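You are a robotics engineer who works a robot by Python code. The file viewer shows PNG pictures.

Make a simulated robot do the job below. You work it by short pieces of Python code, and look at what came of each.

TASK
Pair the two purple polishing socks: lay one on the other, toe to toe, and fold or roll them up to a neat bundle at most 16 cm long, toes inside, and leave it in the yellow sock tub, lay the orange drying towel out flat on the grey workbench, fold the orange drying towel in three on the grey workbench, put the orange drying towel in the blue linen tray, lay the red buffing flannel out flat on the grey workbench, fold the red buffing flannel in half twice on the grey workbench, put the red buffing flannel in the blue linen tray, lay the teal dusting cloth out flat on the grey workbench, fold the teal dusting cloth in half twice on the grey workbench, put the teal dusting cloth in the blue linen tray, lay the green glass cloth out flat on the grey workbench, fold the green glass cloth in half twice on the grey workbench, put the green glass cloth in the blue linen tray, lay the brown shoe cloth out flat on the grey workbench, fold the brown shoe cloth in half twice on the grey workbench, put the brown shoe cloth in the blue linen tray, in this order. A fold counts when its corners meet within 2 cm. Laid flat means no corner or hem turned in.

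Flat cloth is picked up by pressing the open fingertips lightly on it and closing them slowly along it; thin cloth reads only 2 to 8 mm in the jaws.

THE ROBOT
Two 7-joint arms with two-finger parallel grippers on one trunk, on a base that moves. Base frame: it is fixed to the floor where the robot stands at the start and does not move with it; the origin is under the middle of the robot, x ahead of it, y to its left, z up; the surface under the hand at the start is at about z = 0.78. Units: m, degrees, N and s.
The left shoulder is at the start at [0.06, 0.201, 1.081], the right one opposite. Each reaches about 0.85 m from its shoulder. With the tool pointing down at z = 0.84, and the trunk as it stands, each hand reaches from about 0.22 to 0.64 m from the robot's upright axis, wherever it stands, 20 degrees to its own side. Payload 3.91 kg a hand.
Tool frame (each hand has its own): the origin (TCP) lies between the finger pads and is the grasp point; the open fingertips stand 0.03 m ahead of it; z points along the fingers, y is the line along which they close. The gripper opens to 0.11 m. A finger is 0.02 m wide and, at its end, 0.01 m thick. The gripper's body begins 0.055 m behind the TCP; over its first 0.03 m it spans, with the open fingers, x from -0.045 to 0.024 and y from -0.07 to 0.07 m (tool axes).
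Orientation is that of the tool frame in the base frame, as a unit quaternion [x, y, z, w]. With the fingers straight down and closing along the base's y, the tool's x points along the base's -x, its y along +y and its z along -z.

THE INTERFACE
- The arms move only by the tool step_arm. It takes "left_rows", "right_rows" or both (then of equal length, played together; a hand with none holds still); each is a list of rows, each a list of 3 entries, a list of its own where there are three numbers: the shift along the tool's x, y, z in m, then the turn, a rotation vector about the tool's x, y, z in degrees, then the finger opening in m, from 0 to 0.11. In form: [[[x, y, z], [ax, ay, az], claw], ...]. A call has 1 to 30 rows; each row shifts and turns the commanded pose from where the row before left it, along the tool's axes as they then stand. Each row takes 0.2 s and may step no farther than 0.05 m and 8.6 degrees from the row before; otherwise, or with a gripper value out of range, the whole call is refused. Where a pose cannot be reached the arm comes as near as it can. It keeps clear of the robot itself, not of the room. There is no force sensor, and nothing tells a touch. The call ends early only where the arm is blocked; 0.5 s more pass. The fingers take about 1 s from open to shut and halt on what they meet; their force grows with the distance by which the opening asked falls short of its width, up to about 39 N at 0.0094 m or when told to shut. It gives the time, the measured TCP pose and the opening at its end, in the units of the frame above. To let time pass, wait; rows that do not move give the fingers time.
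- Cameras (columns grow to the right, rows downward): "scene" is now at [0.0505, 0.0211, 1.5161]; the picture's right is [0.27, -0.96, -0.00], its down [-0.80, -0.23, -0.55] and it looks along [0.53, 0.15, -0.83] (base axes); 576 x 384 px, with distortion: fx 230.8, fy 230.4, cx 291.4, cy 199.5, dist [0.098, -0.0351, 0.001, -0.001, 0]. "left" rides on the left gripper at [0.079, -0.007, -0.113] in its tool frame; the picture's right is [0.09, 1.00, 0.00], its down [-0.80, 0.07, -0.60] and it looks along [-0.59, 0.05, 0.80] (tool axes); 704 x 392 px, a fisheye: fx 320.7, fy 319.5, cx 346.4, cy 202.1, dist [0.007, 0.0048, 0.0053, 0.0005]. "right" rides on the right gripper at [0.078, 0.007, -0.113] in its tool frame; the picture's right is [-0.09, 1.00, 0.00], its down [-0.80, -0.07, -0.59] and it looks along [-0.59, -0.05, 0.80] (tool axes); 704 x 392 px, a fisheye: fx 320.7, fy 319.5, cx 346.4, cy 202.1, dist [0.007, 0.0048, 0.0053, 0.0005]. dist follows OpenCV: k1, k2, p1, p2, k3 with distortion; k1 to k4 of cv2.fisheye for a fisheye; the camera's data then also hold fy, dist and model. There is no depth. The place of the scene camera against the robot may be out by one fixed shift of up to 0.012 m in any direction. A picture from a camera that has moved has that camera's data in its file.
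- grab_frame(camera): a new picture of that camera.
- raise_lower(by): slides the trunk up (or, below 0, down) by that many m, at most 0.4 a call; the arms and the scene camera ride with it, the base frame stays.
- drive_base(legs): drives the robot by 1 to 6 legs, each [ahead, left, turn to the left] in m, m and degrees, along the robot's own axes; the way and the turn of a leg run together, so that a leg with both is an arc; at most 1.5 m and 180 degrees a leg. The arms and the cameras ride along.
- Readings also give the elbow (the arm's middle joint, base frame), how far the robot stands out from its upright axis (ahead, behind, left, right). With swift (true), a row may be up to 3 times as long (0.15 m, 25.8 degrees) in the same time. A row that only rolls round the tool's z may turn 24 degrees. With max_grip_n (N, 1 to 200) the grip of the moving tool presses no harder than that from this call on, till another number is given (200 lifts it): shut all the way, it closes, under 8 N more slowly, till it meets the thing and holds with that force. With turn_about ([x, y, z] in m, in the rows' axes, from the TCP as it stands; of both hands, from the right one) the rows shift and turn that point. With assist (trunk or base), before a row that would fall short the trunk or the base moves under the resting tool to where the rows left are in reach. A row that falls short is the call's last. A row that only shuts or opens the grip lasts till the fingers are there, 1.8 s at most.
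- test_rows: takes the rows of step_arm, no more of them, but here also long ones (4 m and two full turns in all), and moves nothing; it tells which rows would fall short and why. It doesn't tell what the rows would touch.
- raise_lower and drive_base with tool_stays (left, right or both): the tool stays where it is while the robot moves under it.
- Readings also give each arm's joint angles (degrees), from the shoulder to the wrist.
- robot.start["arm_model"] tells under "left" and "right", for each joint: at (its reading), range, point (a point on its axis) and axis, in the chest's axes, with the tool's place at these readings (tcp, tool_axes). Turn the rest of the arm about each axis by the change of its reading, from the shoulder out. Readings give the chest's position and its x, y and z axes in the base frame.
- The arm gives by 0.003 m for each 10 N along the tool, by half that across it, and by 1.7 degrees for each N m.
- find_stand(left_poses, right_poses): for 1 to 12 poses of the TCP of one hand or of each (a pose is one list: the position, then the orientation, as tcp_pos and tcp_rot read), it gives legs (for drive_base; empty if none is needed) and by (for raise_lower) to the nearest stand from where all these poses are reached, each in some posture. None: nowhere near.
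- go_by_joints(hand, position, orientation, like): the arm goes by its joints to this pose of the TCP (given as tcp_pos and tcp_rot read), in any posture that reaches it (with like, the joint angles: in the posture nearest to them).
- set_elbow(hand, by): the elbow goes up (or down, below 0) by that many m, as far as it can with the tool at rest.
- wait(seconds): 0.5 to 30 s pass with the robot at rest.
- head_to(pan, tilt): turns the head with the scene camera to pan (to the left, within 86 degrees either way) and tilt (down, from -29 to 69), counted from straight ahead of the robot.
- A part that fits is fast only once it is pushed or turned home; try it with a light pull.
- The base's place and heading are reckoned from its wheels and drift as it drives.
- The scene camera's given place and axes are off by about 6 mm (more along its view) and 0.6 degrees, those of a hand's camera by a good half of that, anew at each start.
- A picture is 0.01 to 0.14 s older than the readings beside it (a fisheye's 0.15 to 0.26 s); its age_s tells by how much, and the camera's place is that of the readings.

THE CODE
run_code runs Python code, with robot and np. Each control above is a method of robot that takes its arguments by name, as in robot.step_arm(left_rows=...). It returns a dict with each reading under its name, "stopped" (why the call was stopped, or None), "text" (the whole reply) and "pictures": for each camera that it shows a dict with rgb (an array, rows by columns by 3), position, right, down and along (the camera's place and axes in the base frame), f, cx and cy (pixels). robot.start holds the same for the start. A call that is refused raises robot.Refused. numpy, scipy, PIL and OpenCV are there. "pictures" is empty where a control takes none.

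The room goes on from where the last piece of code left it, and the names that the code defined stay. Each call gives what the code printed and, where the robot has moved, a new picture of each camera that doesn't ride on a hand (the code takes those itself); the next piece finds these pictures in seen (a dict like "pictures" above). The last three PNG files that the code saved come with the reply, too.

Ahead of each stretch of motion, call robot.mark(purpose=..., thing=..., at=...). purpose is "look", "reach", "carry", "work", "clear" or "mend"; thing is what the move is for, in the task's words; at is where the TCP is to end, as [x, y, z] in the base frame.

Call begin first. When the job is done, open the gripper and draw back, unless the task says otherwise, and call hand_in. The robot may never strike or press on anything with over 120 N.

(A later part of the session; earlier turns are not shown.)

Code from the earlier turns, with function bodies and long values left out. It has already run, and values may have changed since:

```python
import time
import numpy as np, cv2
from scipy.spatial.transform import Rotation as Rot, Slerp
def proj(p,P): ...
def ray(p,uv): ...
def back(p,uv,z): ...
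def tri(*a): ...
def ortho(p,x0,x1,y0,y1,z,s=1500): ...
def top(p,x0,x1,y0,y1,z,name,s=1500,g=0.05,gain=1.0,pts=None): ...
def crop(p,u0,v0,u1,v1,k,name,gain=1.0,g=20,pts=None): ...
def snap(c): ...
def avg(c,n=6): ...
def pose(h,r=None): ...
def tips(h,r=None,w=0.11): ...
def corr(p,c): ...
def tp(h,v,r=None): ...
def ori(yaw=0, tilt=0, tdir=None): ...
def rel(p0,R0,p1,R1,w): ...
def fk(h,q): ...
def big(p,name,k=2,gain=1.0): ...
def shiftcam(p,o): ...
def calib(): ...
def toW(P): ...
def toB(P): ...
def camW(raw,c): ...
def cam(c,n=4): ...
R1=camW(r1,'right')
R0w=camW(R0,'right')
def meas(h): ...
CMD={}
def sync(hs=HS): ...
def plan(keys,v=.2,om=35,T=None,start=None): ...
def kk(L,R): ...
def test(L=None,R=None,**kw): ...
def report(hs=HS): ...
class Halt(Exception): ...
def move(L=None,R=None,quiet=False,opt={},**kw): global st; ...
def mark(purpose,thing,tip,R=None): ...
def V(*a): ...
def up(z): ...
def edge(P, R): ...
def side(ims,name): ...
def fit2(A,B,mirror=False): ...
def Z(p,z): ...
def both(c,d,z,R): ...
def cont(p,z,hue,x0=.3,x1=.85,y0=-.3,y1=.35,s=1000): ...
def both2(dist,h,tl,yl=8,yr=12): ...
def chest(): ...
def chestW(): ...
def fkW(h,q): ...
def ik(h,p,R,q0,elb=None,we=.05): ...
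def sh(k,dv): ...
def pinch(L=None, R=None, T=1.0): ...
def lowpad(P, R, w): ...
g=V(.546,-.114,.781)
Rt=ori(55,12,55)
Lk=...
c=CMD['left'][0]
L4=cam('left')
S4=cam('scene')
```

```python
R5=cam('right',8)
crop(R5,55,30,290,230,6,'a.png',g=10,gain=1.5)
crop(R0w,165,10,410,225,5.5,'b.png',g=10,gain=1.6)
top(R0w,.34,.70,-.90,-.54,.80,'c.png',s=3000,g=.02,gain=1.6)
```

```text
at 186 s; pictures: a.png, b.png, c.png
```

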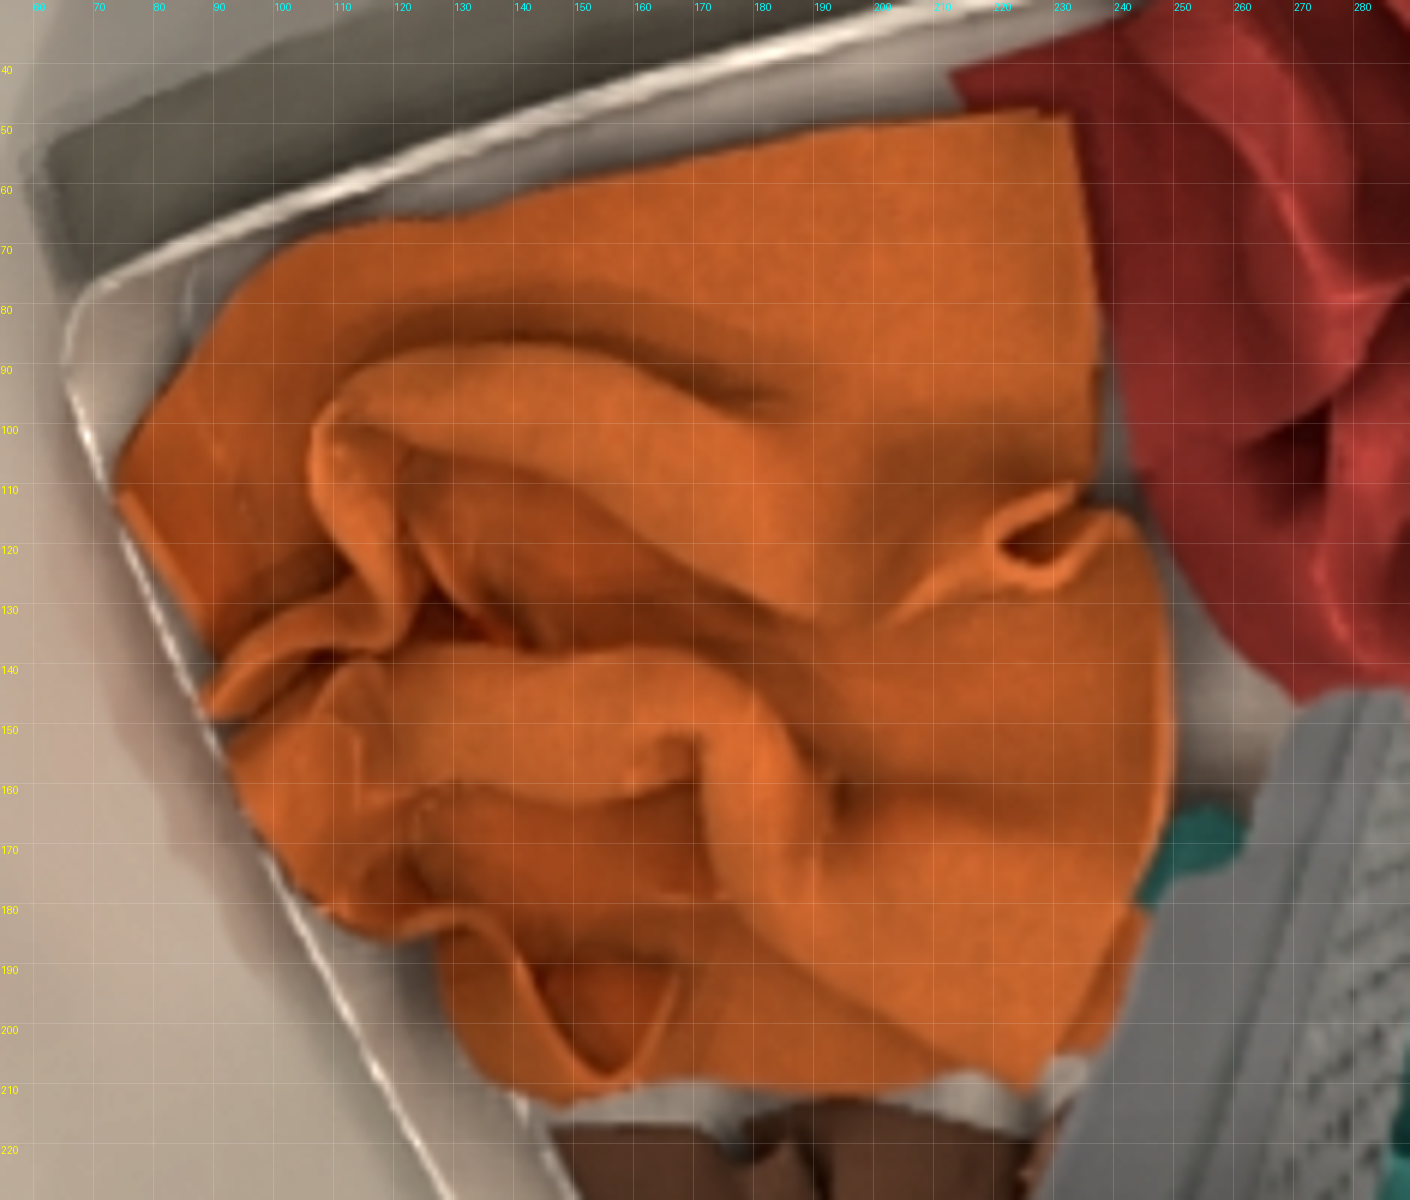

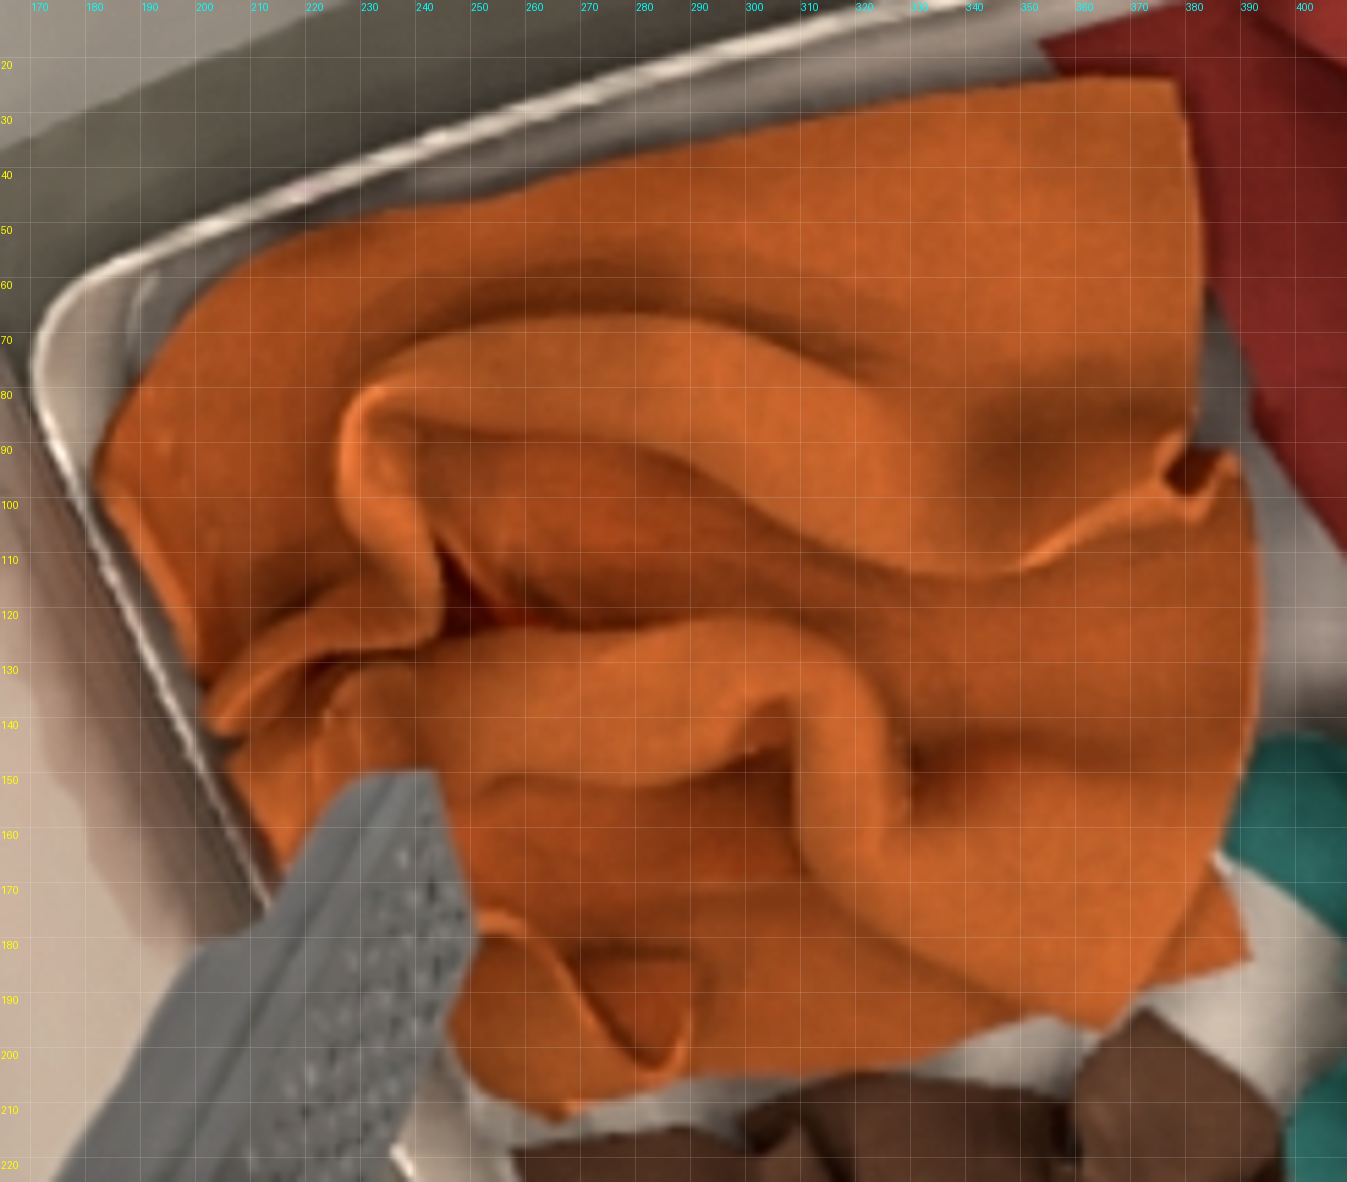

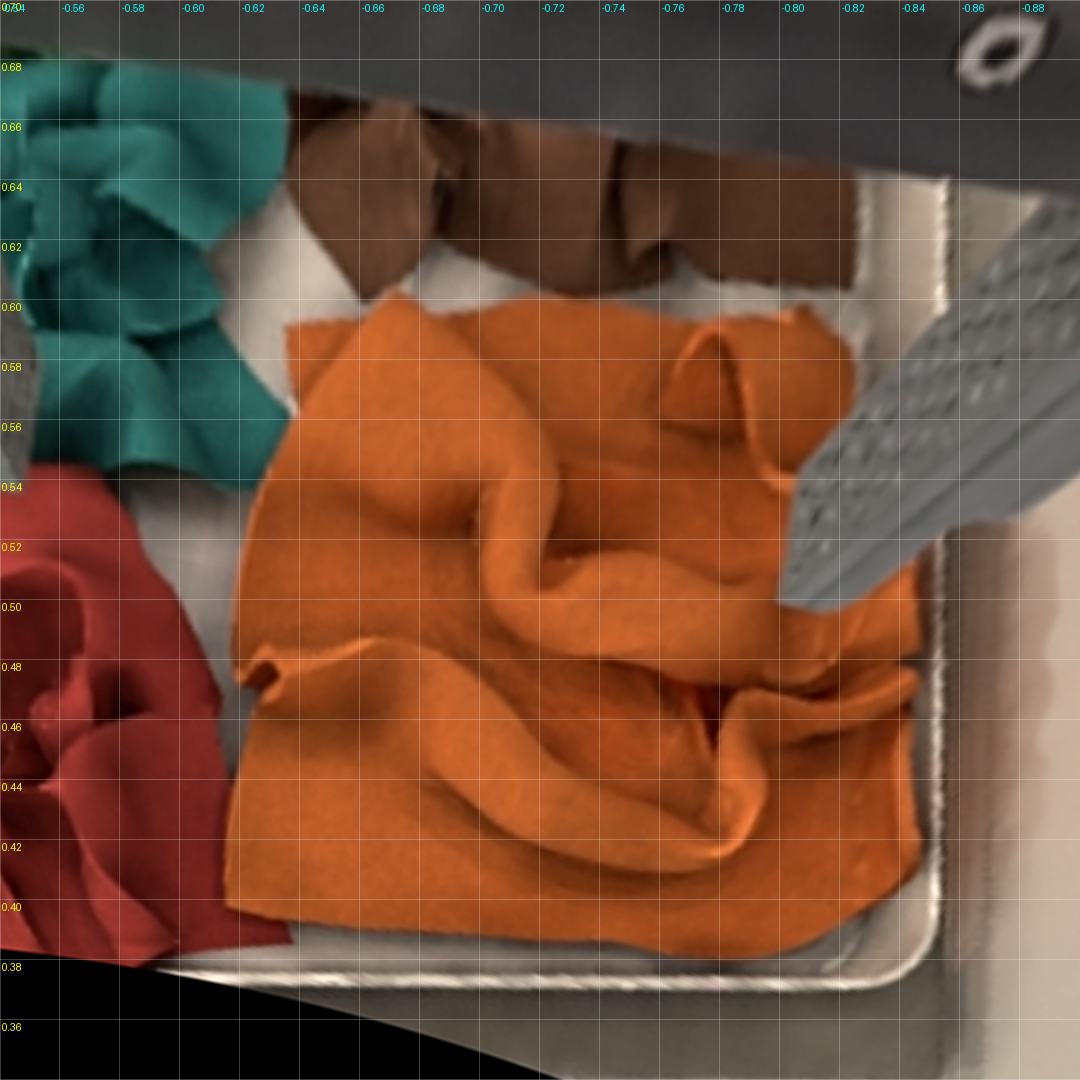

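```python
R1w=R1
crop(R1w,90,0,190,110,8,'a.png',g=10,gain=1.5)
print('C1',tri((R5,(233,48.7)),(R0w,(378,24)),(R1w,(129.5,27))))
print('red tip',tri((R5,(212.3,41.5)),(R0w,(353,17)),(R1w,(116.5,23))))
print('pleat',tri((R5,(221,120)),(R0w,(375.5,96))))
print('C2',tri((R5,(73.5,110)),(R0w,(181.5,97))))
print('C3',tri((R0w,(392,184)),(R1w,(166,169.5))))
print('rim',tri((R5,(67,81)),(R0w,(173,67))))
top(R5,.34,.52,-.72,-.54,.79,'b.png',s=5000,g=.02,gain=1.5)
```

```text
C1 (array([ 0.3999, -0.6151,  0.791 ]), [0.0004, 0.0013, 0.0015])
red tip (array([ 0.388 , -0.6387,  0.7835]), [0.0013, 0.0018, 0.0021])
pleat (array([ 0.4669, -0.6344,  0.8238]), [0.0006, 0.0006])
C2 (array([ 0.4098, -0.8276,  0.8316]), [0.0019, 0.0019])
C3 (array([ 0.6   , -0.6349,  0.7863]), [0.0005, 0.0005])
rim (array([ 0.375 , -0.826 ,  0.8261]), [0.0003, 0.0003])
at 186 s; pictures: a.png, b.png
```

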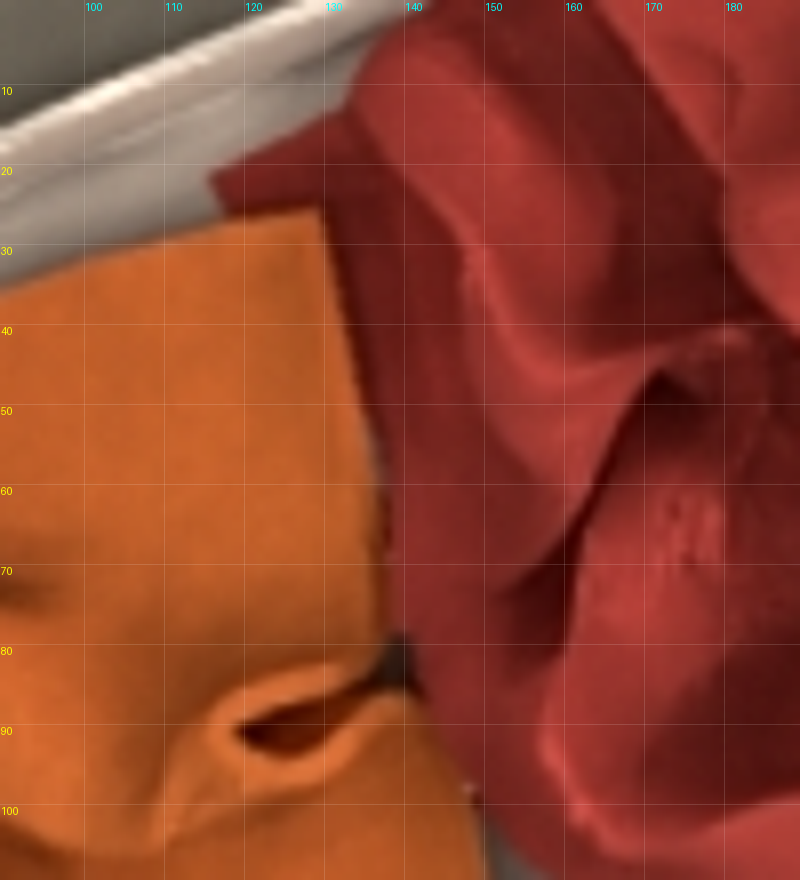

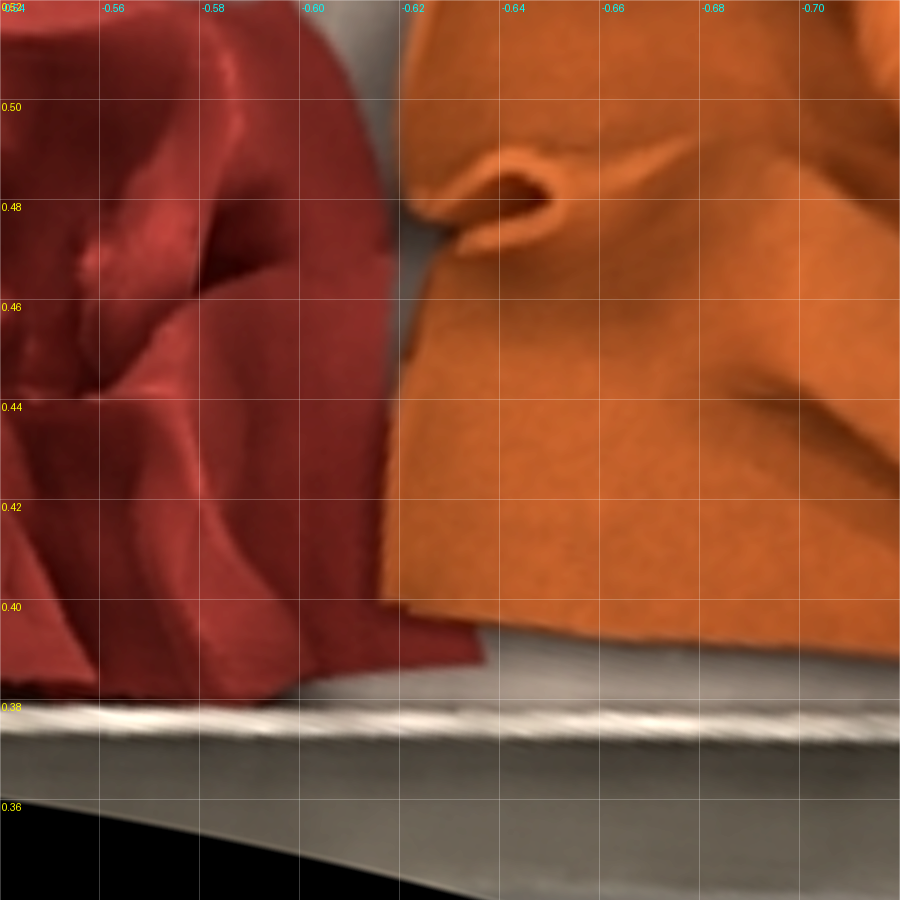

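```python
Rg=ori(-45); g=V(.416,-.632,.786)
Lg0=ori(90,70,-90)
Lk=[(V(.46,.45,.97),ori(70,30,-60),.07),(V(.46,.25,.98),Lg0,.06)]
Rk=[(V(.425,-.60,.90),ori(-32),.04),(g+up(.035),Rg,.033)]
if test(Lk,Rk):
    mark('reach','orange drying towel',g)
    move(Lk,Rk,v=.22)
    R6=cam('right');big(R6,'a.png',gain=1.4)
    yv=Rg.apply([0,1,0]);xv=Rg.apply([1,0,0])
    def foot(g,R,w):
        return [g+R.apply([a,s*(w/2+t),0]) for s in(-1,1) for a in(-.01,.01) for t in(0,.01)]
    top(R6,.34,.52,-.72,-.54,.789,'b.png',s=5000,g=.02,gain=1.5,pts=foot(g,Rg,.033))
```

```text
test 15 every row is in reach
t 190.0 rows 15
left tip [0.4617 0.2506 0.9814] err mm [1.7 0.6 1.4] deg 0.3 w 0.0601 q [74.1, 80.3, 92.9, 84.7, 148.8, -83.9, -79.8] elb [0.16 0.52 1.02]
right tip [ 0.4155 -0.6303  0.8209] err mm [-0.5  1.7 -0.1] deg 0.1 w 0.0327 q [46.8, 46.8, -5.1, 62.7, -11.1, 55.6, 0.3] elb [ 0.23 -0.45  1.23]
at 190 s; pictures: scene, a.png, b.png
```

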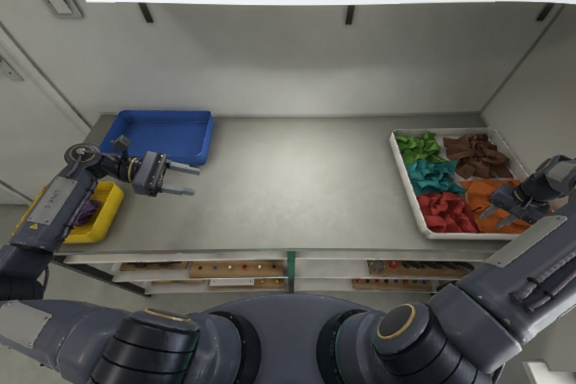

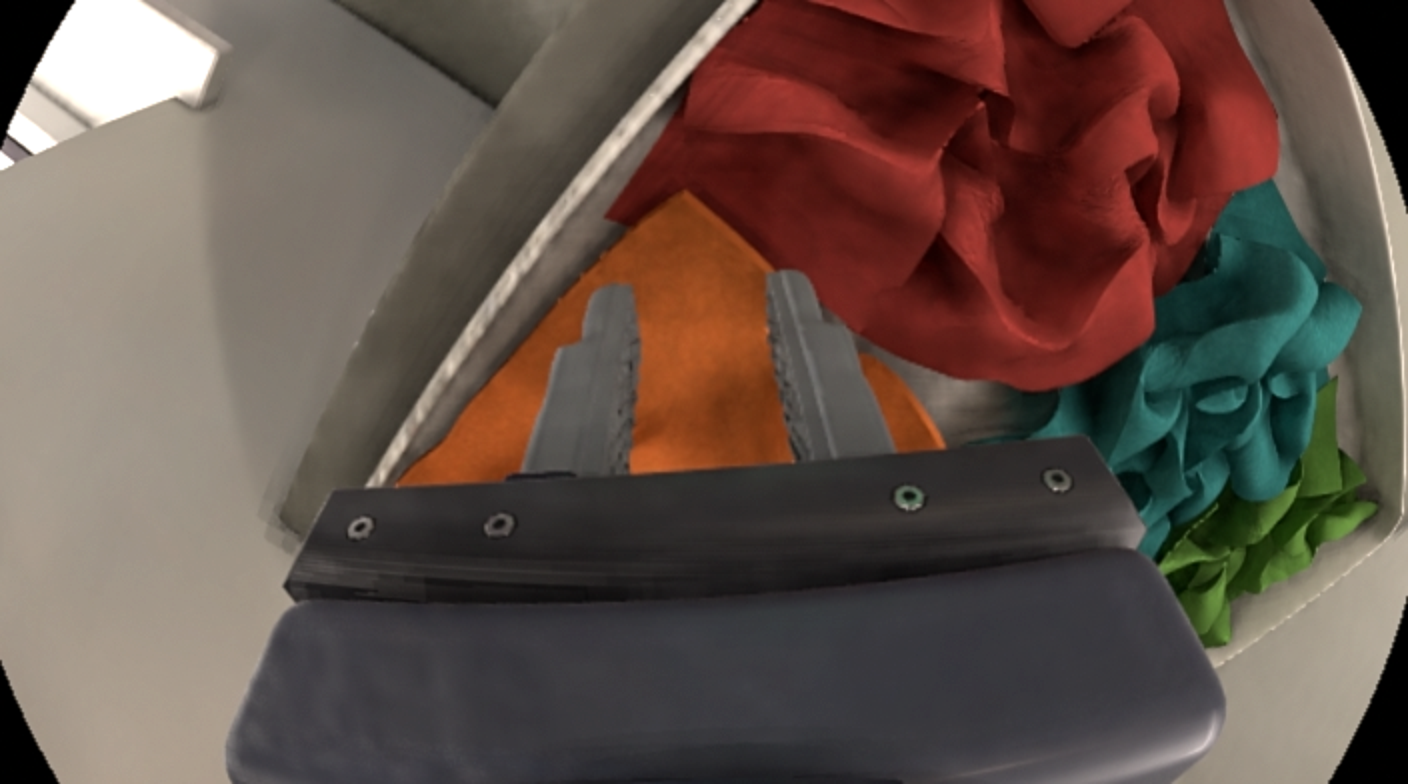

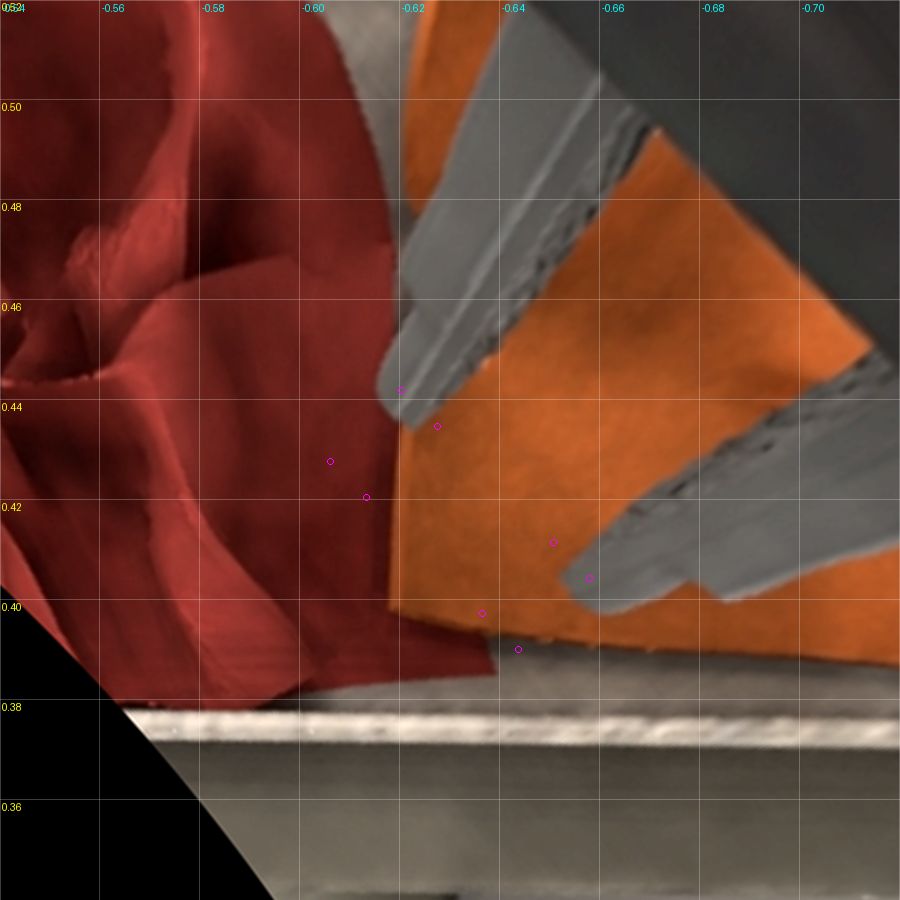

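```python
g=V(.4145,-.636,.786)
move(R=[(g+up(.012),),(g,)],v=[.08,.03])
pinch(R=V(.707,.707))
R6=cam('right');big(R6,'a.png',gain=1.4)
```

```text
t 191.3 rows 5
right tip [ 0.415  -0.6344  0.7892] err mm [0.5 1.6 3.2] deg 0.1 w 0.0327 q [48.0, 50.7, -5.1, 61.3, -10.9, 52.8, -0.3] elb [ 0.23 -0.45  1.21]
t 192.9 rows 7
right tip [ 0.4225 -0.6252  0.7884] err mm [-1.6  1.3  2.4] deg 0.5 w 0.0037 q [46.4, 50.9, -5.6, 61.6, -11.2, 52.5, 1.4] elb [ 0.24 -0.45  1.21]
at 193 s; pictures: scene, a.png
```

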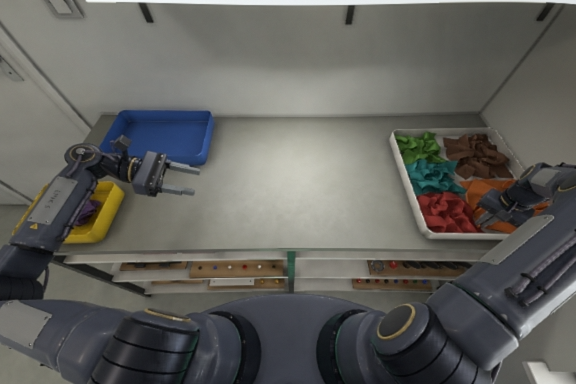

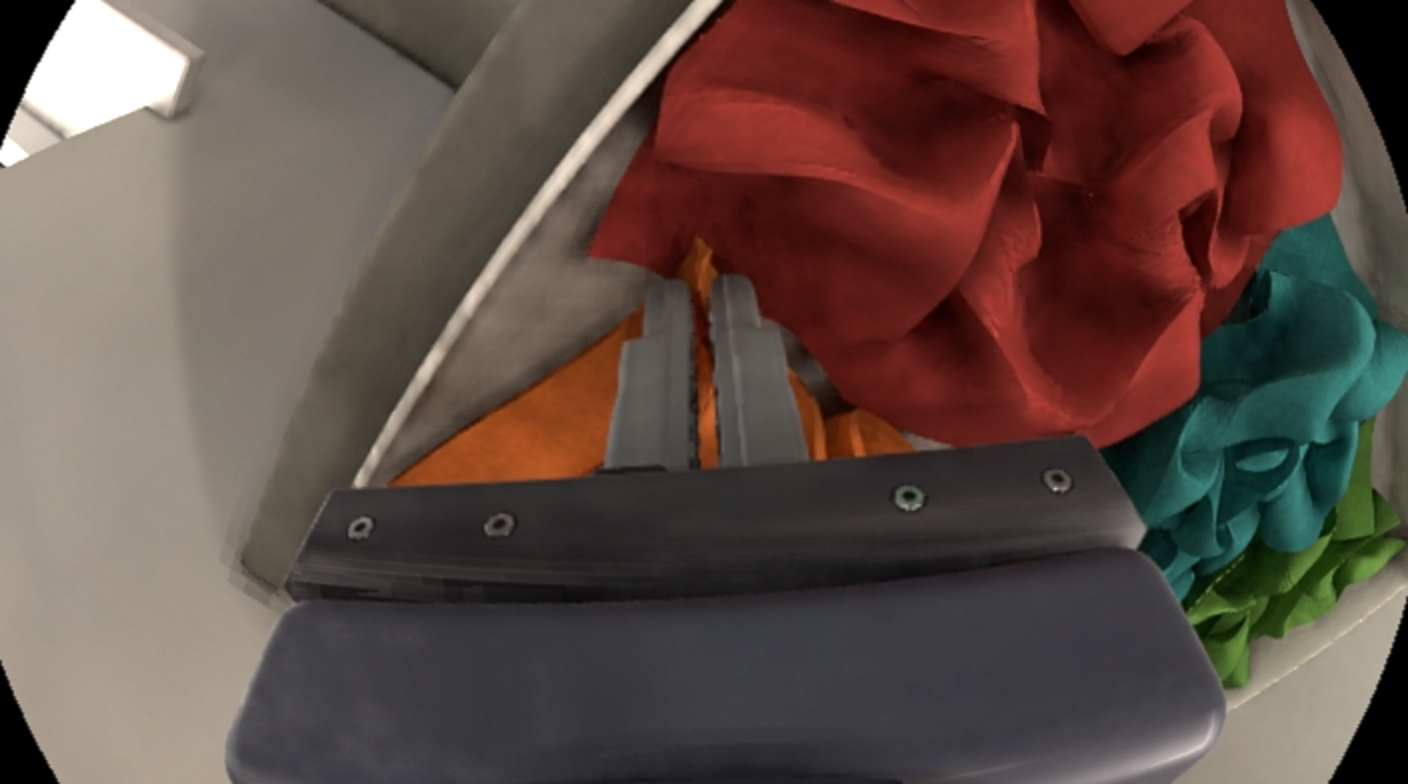

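```python
Rk=[(V(.432,-.633,.84),),(V(.45,-.655,.97),ori(-45,15))]
mark('carry','orange drying towel',Rk[-1][0])
move(R=Rk,v=.15)
R6=cam('right');big(R6,'a.png',gain=1.4)
Rk=[(V(.47,-.66,1.15),ori(-45,35)),(V(.47,-.60,1.30),ori(-40,50)),(V(.48,-.35,1.32),ori(-10,45)),(V(.48,-.10,1.30),ori(10,35))]
test(R=Rk)
```

```text
t 195.5 rows 8
right tip [ 0.4493 -0.6529  0.9714] err mm [-0.7  2.1  1.4] deg 0.1 w 0.0037 q [41.5, 31.1, -6.0, 65.7, -11.8, 54.0, 1.7] elb [ 0.19 -0.41  1.31]
test 23 every row is in reach
at 196 s; pictures: scene, a.png
```

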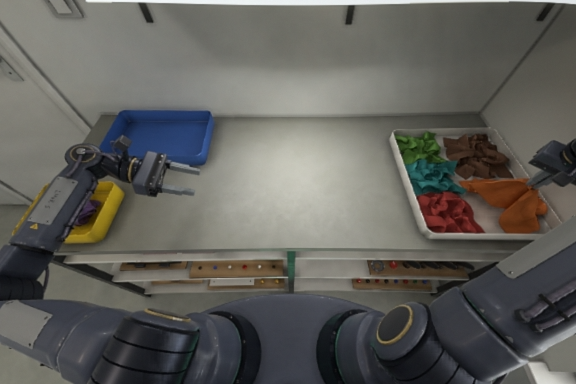

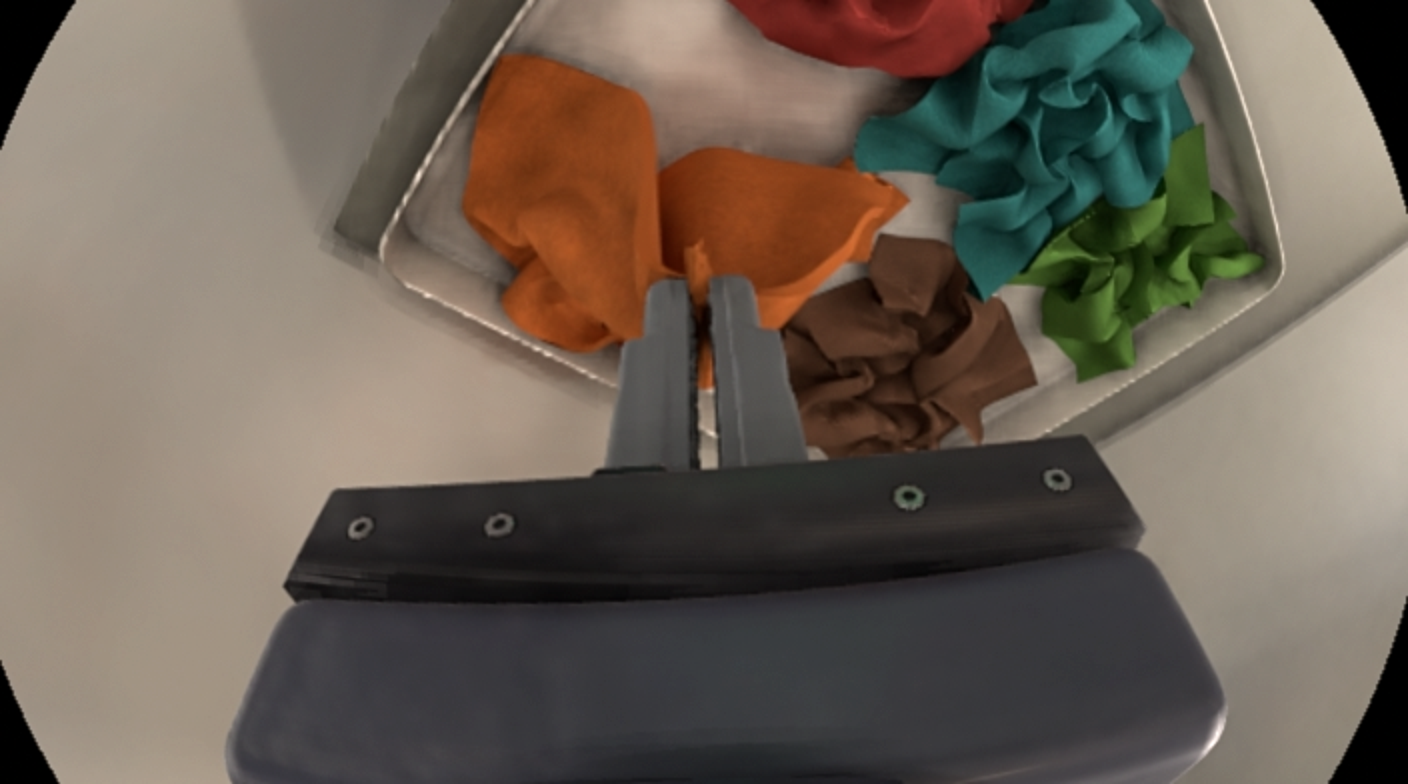

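```python
L6=cam('left');big(L6,'a.png',gain=1.2)
crop(L6,0,0,704,392,2,'a.png',g=0,pts=[k[0] for k in Rk]+[k[0]-k[1].apply([0,0,.25]) for k in Rk])
```

```text
at 197 s; pictures: a.png
```

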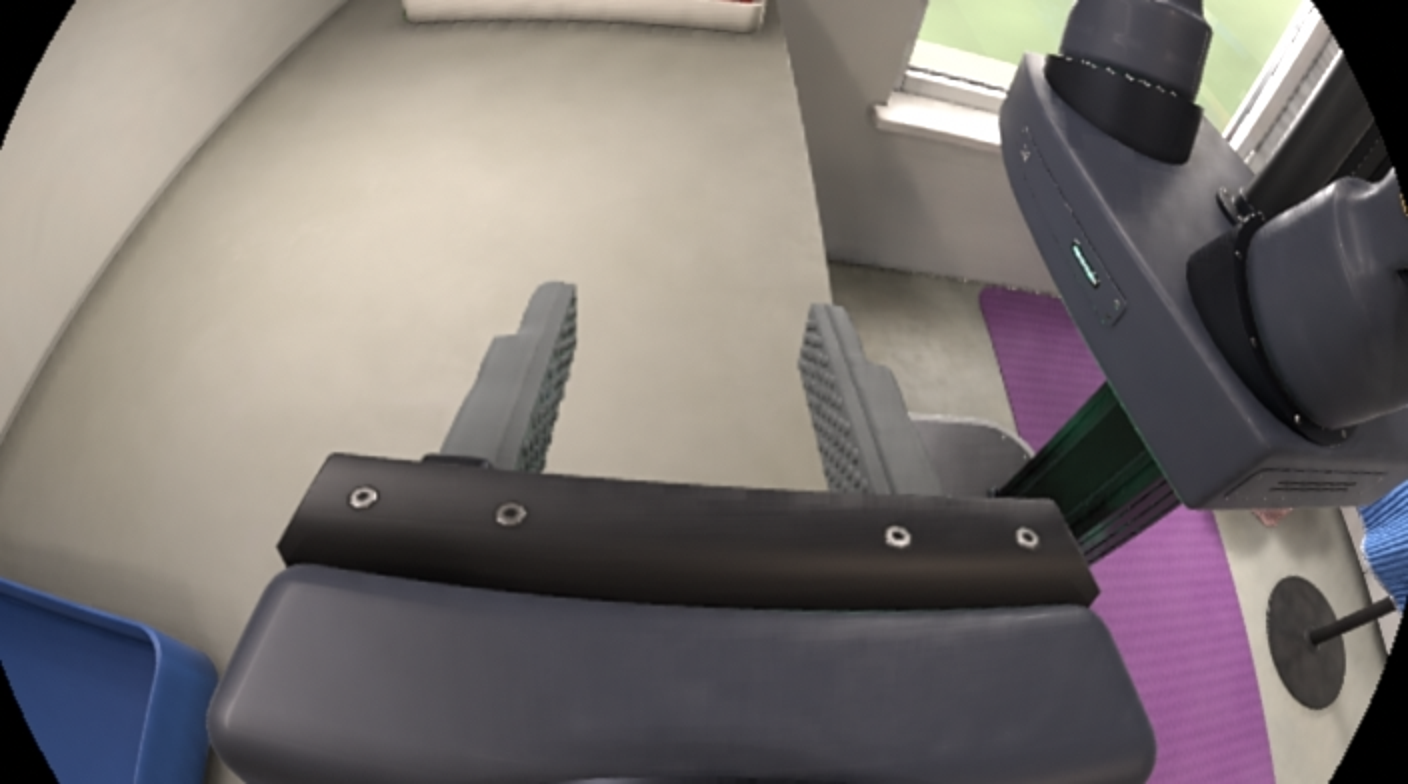

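```python
Rk=[(V(.47,-.65,1.15),ori(-45,35)),(V(.47,-.58,1.30),ori(-40,50)),(V(.48,-.35,1.32),ori(-10,45)),(V(.48,-.10,1.30),ori(10,35))]
Lk=[None,None,(V(.46,.23,.95),ori(90,80,-90)),(V(.46,.20,.92),ori(90,90,-90))]
if test(Lk,Rk):
    mark('carry','orange drying towel',Rk[-1][0],Rk[-1][1])
    move(Lk,Rk,v=[.2,.2,.2,.16])
    L6=cam('left');R6=cam('right');S6=cam('scene');big(L6,'a.png',gain=1.2);big(R6,'b.png',gain=1.3);big(S6,'c.png')
```

```text
test 22 every row is in reach
t 202.5 rows 24
left tip [0.4598 0.2016 0.9202] err mm [-0.2  1.6  0.2] deg 0.4 w 0.0601 q [74.6, 102.0, 91.7, 83.1, 147.6, -82.6, -87.2] elb [0.15 0.48 0.91]
right tip [ 0.4792 -0.0968  1.2993] err mm [-0.8  3.2 -0.7] deg 0.4 w 0.0038 q [-10.2, 8.6, 32.3, 78.0, -37.0, 76.7, 28.0] elb [ 0.12 -0.31  1.4 ]
at 203 s; pictures: scene, a.png, b.png, c.png
```

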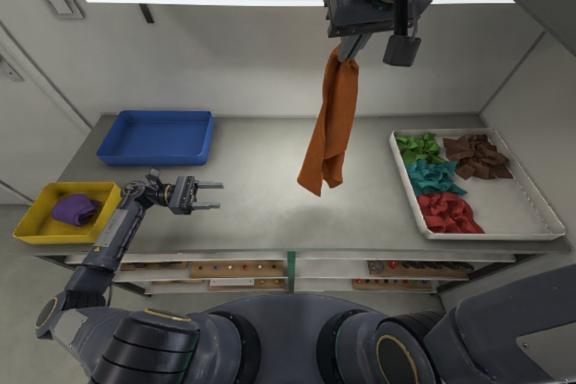

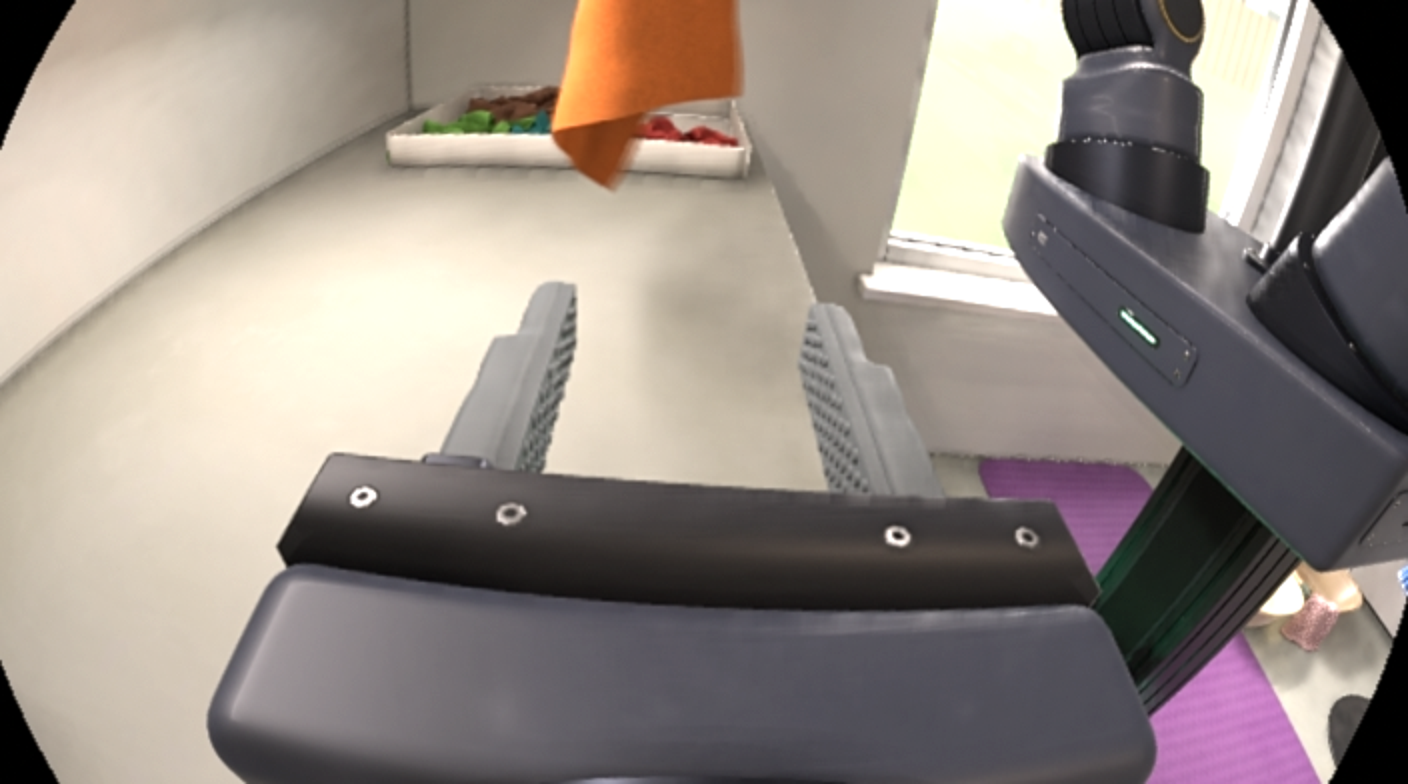

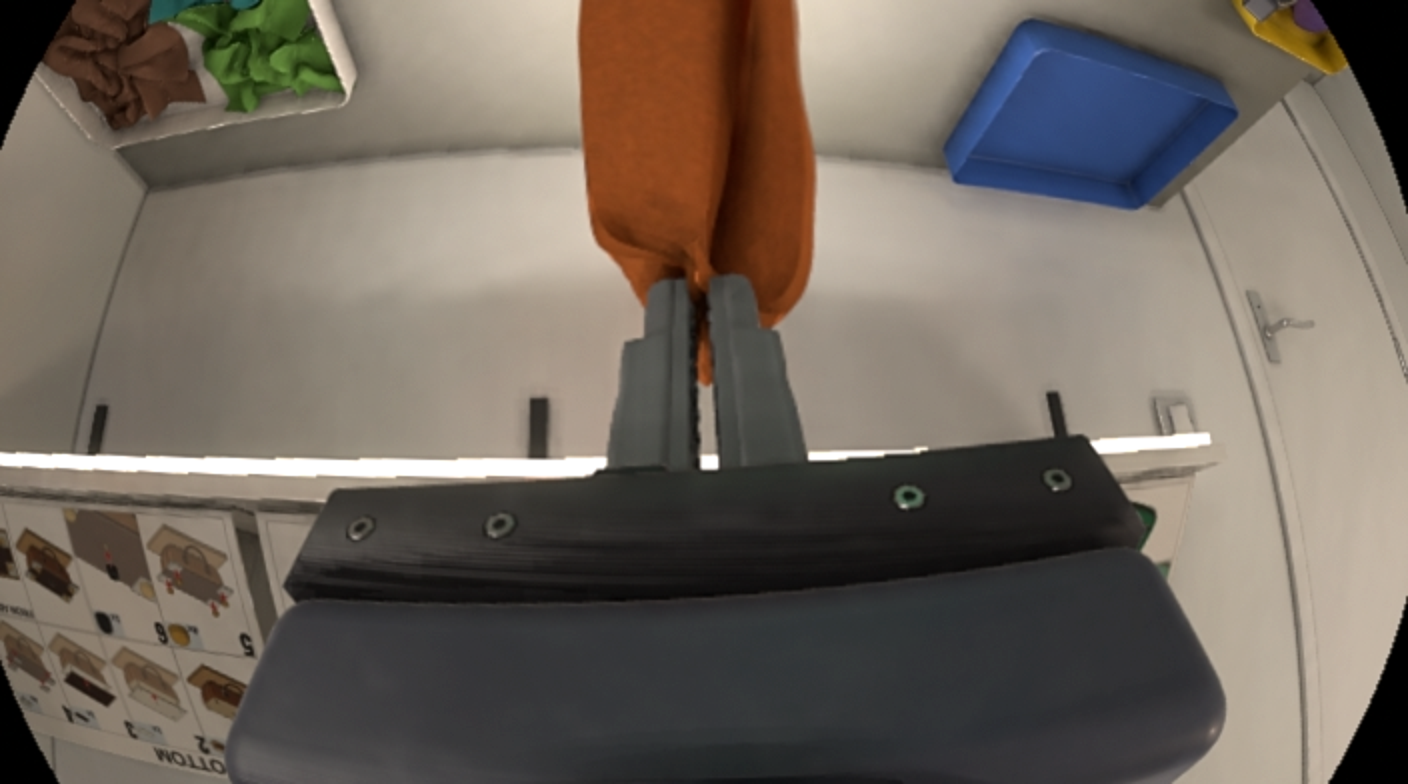

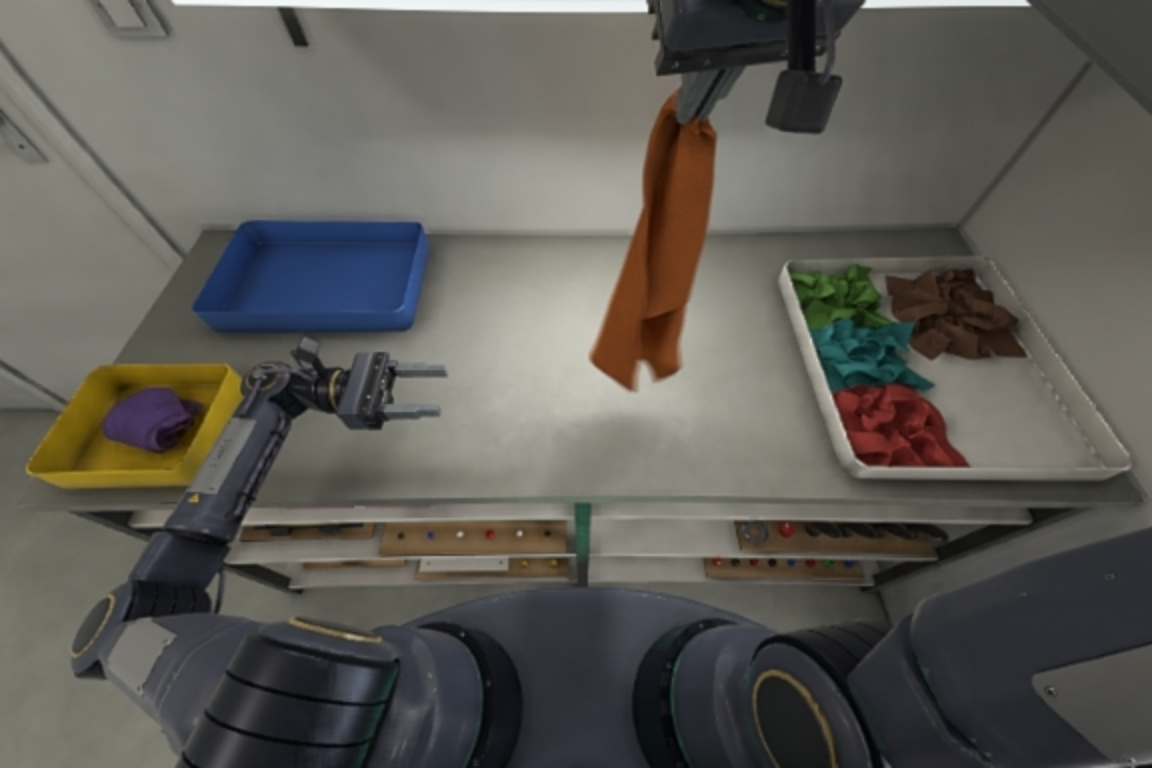

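```python
L6=cam('left',2);S6=cam('scene',2)
L6b=cam('left',1)
side([crop(S6,280,30,380,210,6,None,g=10,gain=1.3),crop(L6,250,0,400,110,6,None,g=10)],'a.png')
print(np.abs(L6b['rgb'][:110,250:400].astype(int)-L6['rgb'][:110,250:400]).max())
```

```text
201
at 207 s; pictures: a.png
```

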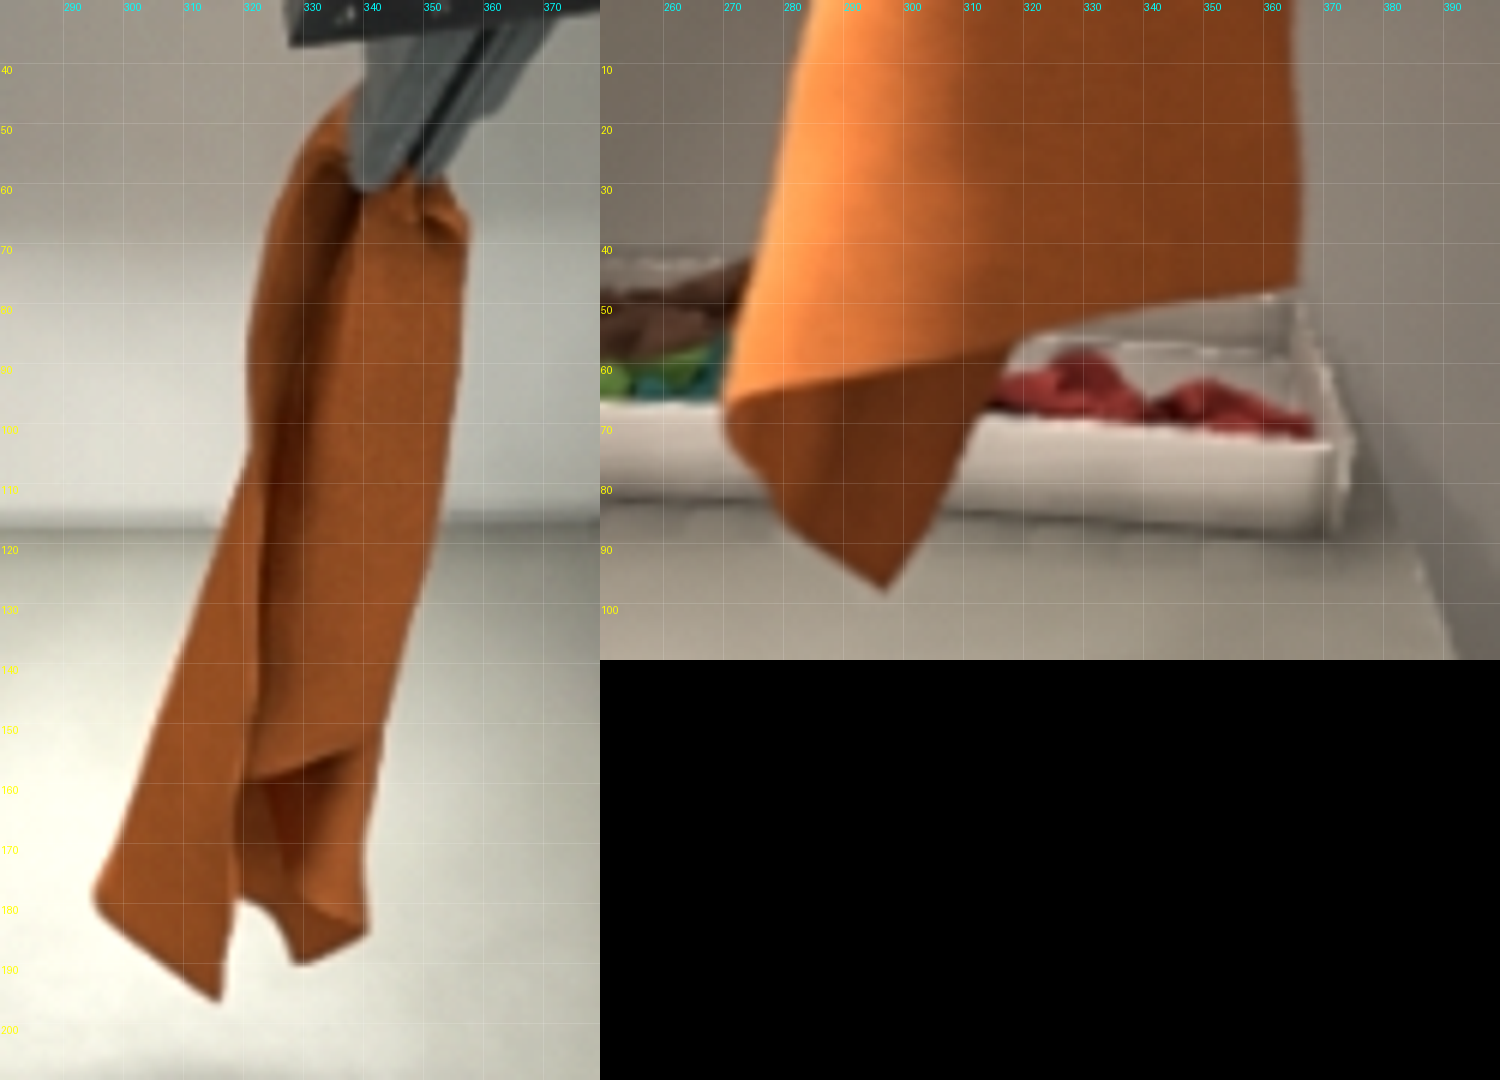

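```python
print('C3',tri((S6,(316,196.5)),(L6,(366,47))))
print('C4',tri((S6,(329,190)),(L6,(297,98))))
print('fold',tri((S6,(295,179)),(L6,(270,67))))
def mask(p,name):
    hsv=cv2.cvtColor(p['rgb'],cv2.COLOR_RGB2HSV).astype(int);H,S_,Vv=hsv[...,0],hsv[...,1],hsv[...,2]
    return {'orange':(H>=7)&(H<=18)&(S_>150),'red':((H<=5)|(H>=170))&(S_>120),'teal':(H>=78)&(H<=98)&(S_>90),'green':(H>=33)&(H<=55)&(S_>100),'brown':(H>=3)&(H<=16)&(S_>80)&(Vv<150)}[name]
for i in range(8):
    p=cam('left',1);m=mask(p,'orange')[:100,:500];v,u=np.nonzero(m);k=np.argmax(u+v*.8*(v<55));print(u[k],v[k],end=' | ')
```

```text
C3 (array([ 0.4345, -0.08  ,  0.9415]), [0.0015, 0.0015])
C4 (array([ 0.5282, -0.1407,  0.8422]), [0.001, 0.001])
fold (array([ 0.5378, -0.0216,  0.9119]), [0.0105, 0.0105])
363 47 | 363 47 | 363 47 | 363 47 | 363 47 | 363 47 | 363 47 | 363 47 |
at 210 s; pictures: none, as the robot has not moved
```

```python
def fing(h,tilt,camtop=True): return ori(h+(180 if camtop else 0),tilt,h)
h=-35; Rl=fing(h,85)
pr=V(.50,-.06,1.30); cpred=pr+Rot.from_euler('z',-64,degrees=True).apply([-.045,.017,-.358])
hd=V(np.cos(np.radians(h)),np.sin(np.radians(h)),0)
Lk=[(cpred-hd*.09+up(.01),Rl,.06)];Rk=[(pr,ori(-54,30))]
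Lk2=[(cpred+hd*.025+up(.015),),(V(.56,.16,1.02),ori(115,45,-50)),(V(.70,.30,1.08),ori(90,30,0)),(V(.55,.30,.93),ori(85,40,-5)),(V(.385,.30,.79),ori(72,48,-18))]
Rk2=[None,(V(.56,-.06,1.22),ori(-10,30)),(V(.70,-.06,1.08),ori(35,32)),(V(.55,-.06,.93),ori(40,20)),(V(.39,-.05,.785),ori(45,0))]
print(cpred)
test(Lk+Lk2,Rk+Rk2)
```

```text
[ 0.4956 -0.0121  0.942 ]
test 41 every row is in reach
at 210 s; pictures: scene
```

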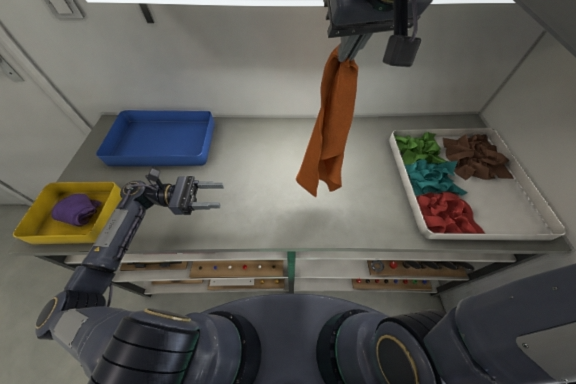

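```python
mark('reach','orange drying towel',cpred,Rl)
move(Lk,Rk,v=.12,om=24)
time.sleep(2.5)
L6=cam('left',1);S6=cam('scene',1)
big(L6,'a.png',gain=1.1);crop(S6,230,30,380,220,5,'b.png',g=10,gain=1.3)
```

```text
t 214.1 rows 15
left tip [0.4218 0.0404 0.9537] err mm [-0.1  0.9  1.7] deg 0.4 w 0.0601 q [55.1, 80.5, 45.6, 144.4, 146.7, 59.3, -78.3] elb [0.25 0.48 1.04]
right tip [ 0.4991 -0.0581  1.2992] err mm [-0.9  1.9 -0.8] deg 0.5 w 0.0038 q [-40.0, 38.8, 12.9, 42.4, -55.8, 115.1, 84.2] elb [ 0.22 -0.16  1.38]
at 215 s; pictures: scene, a.png, b.png
```

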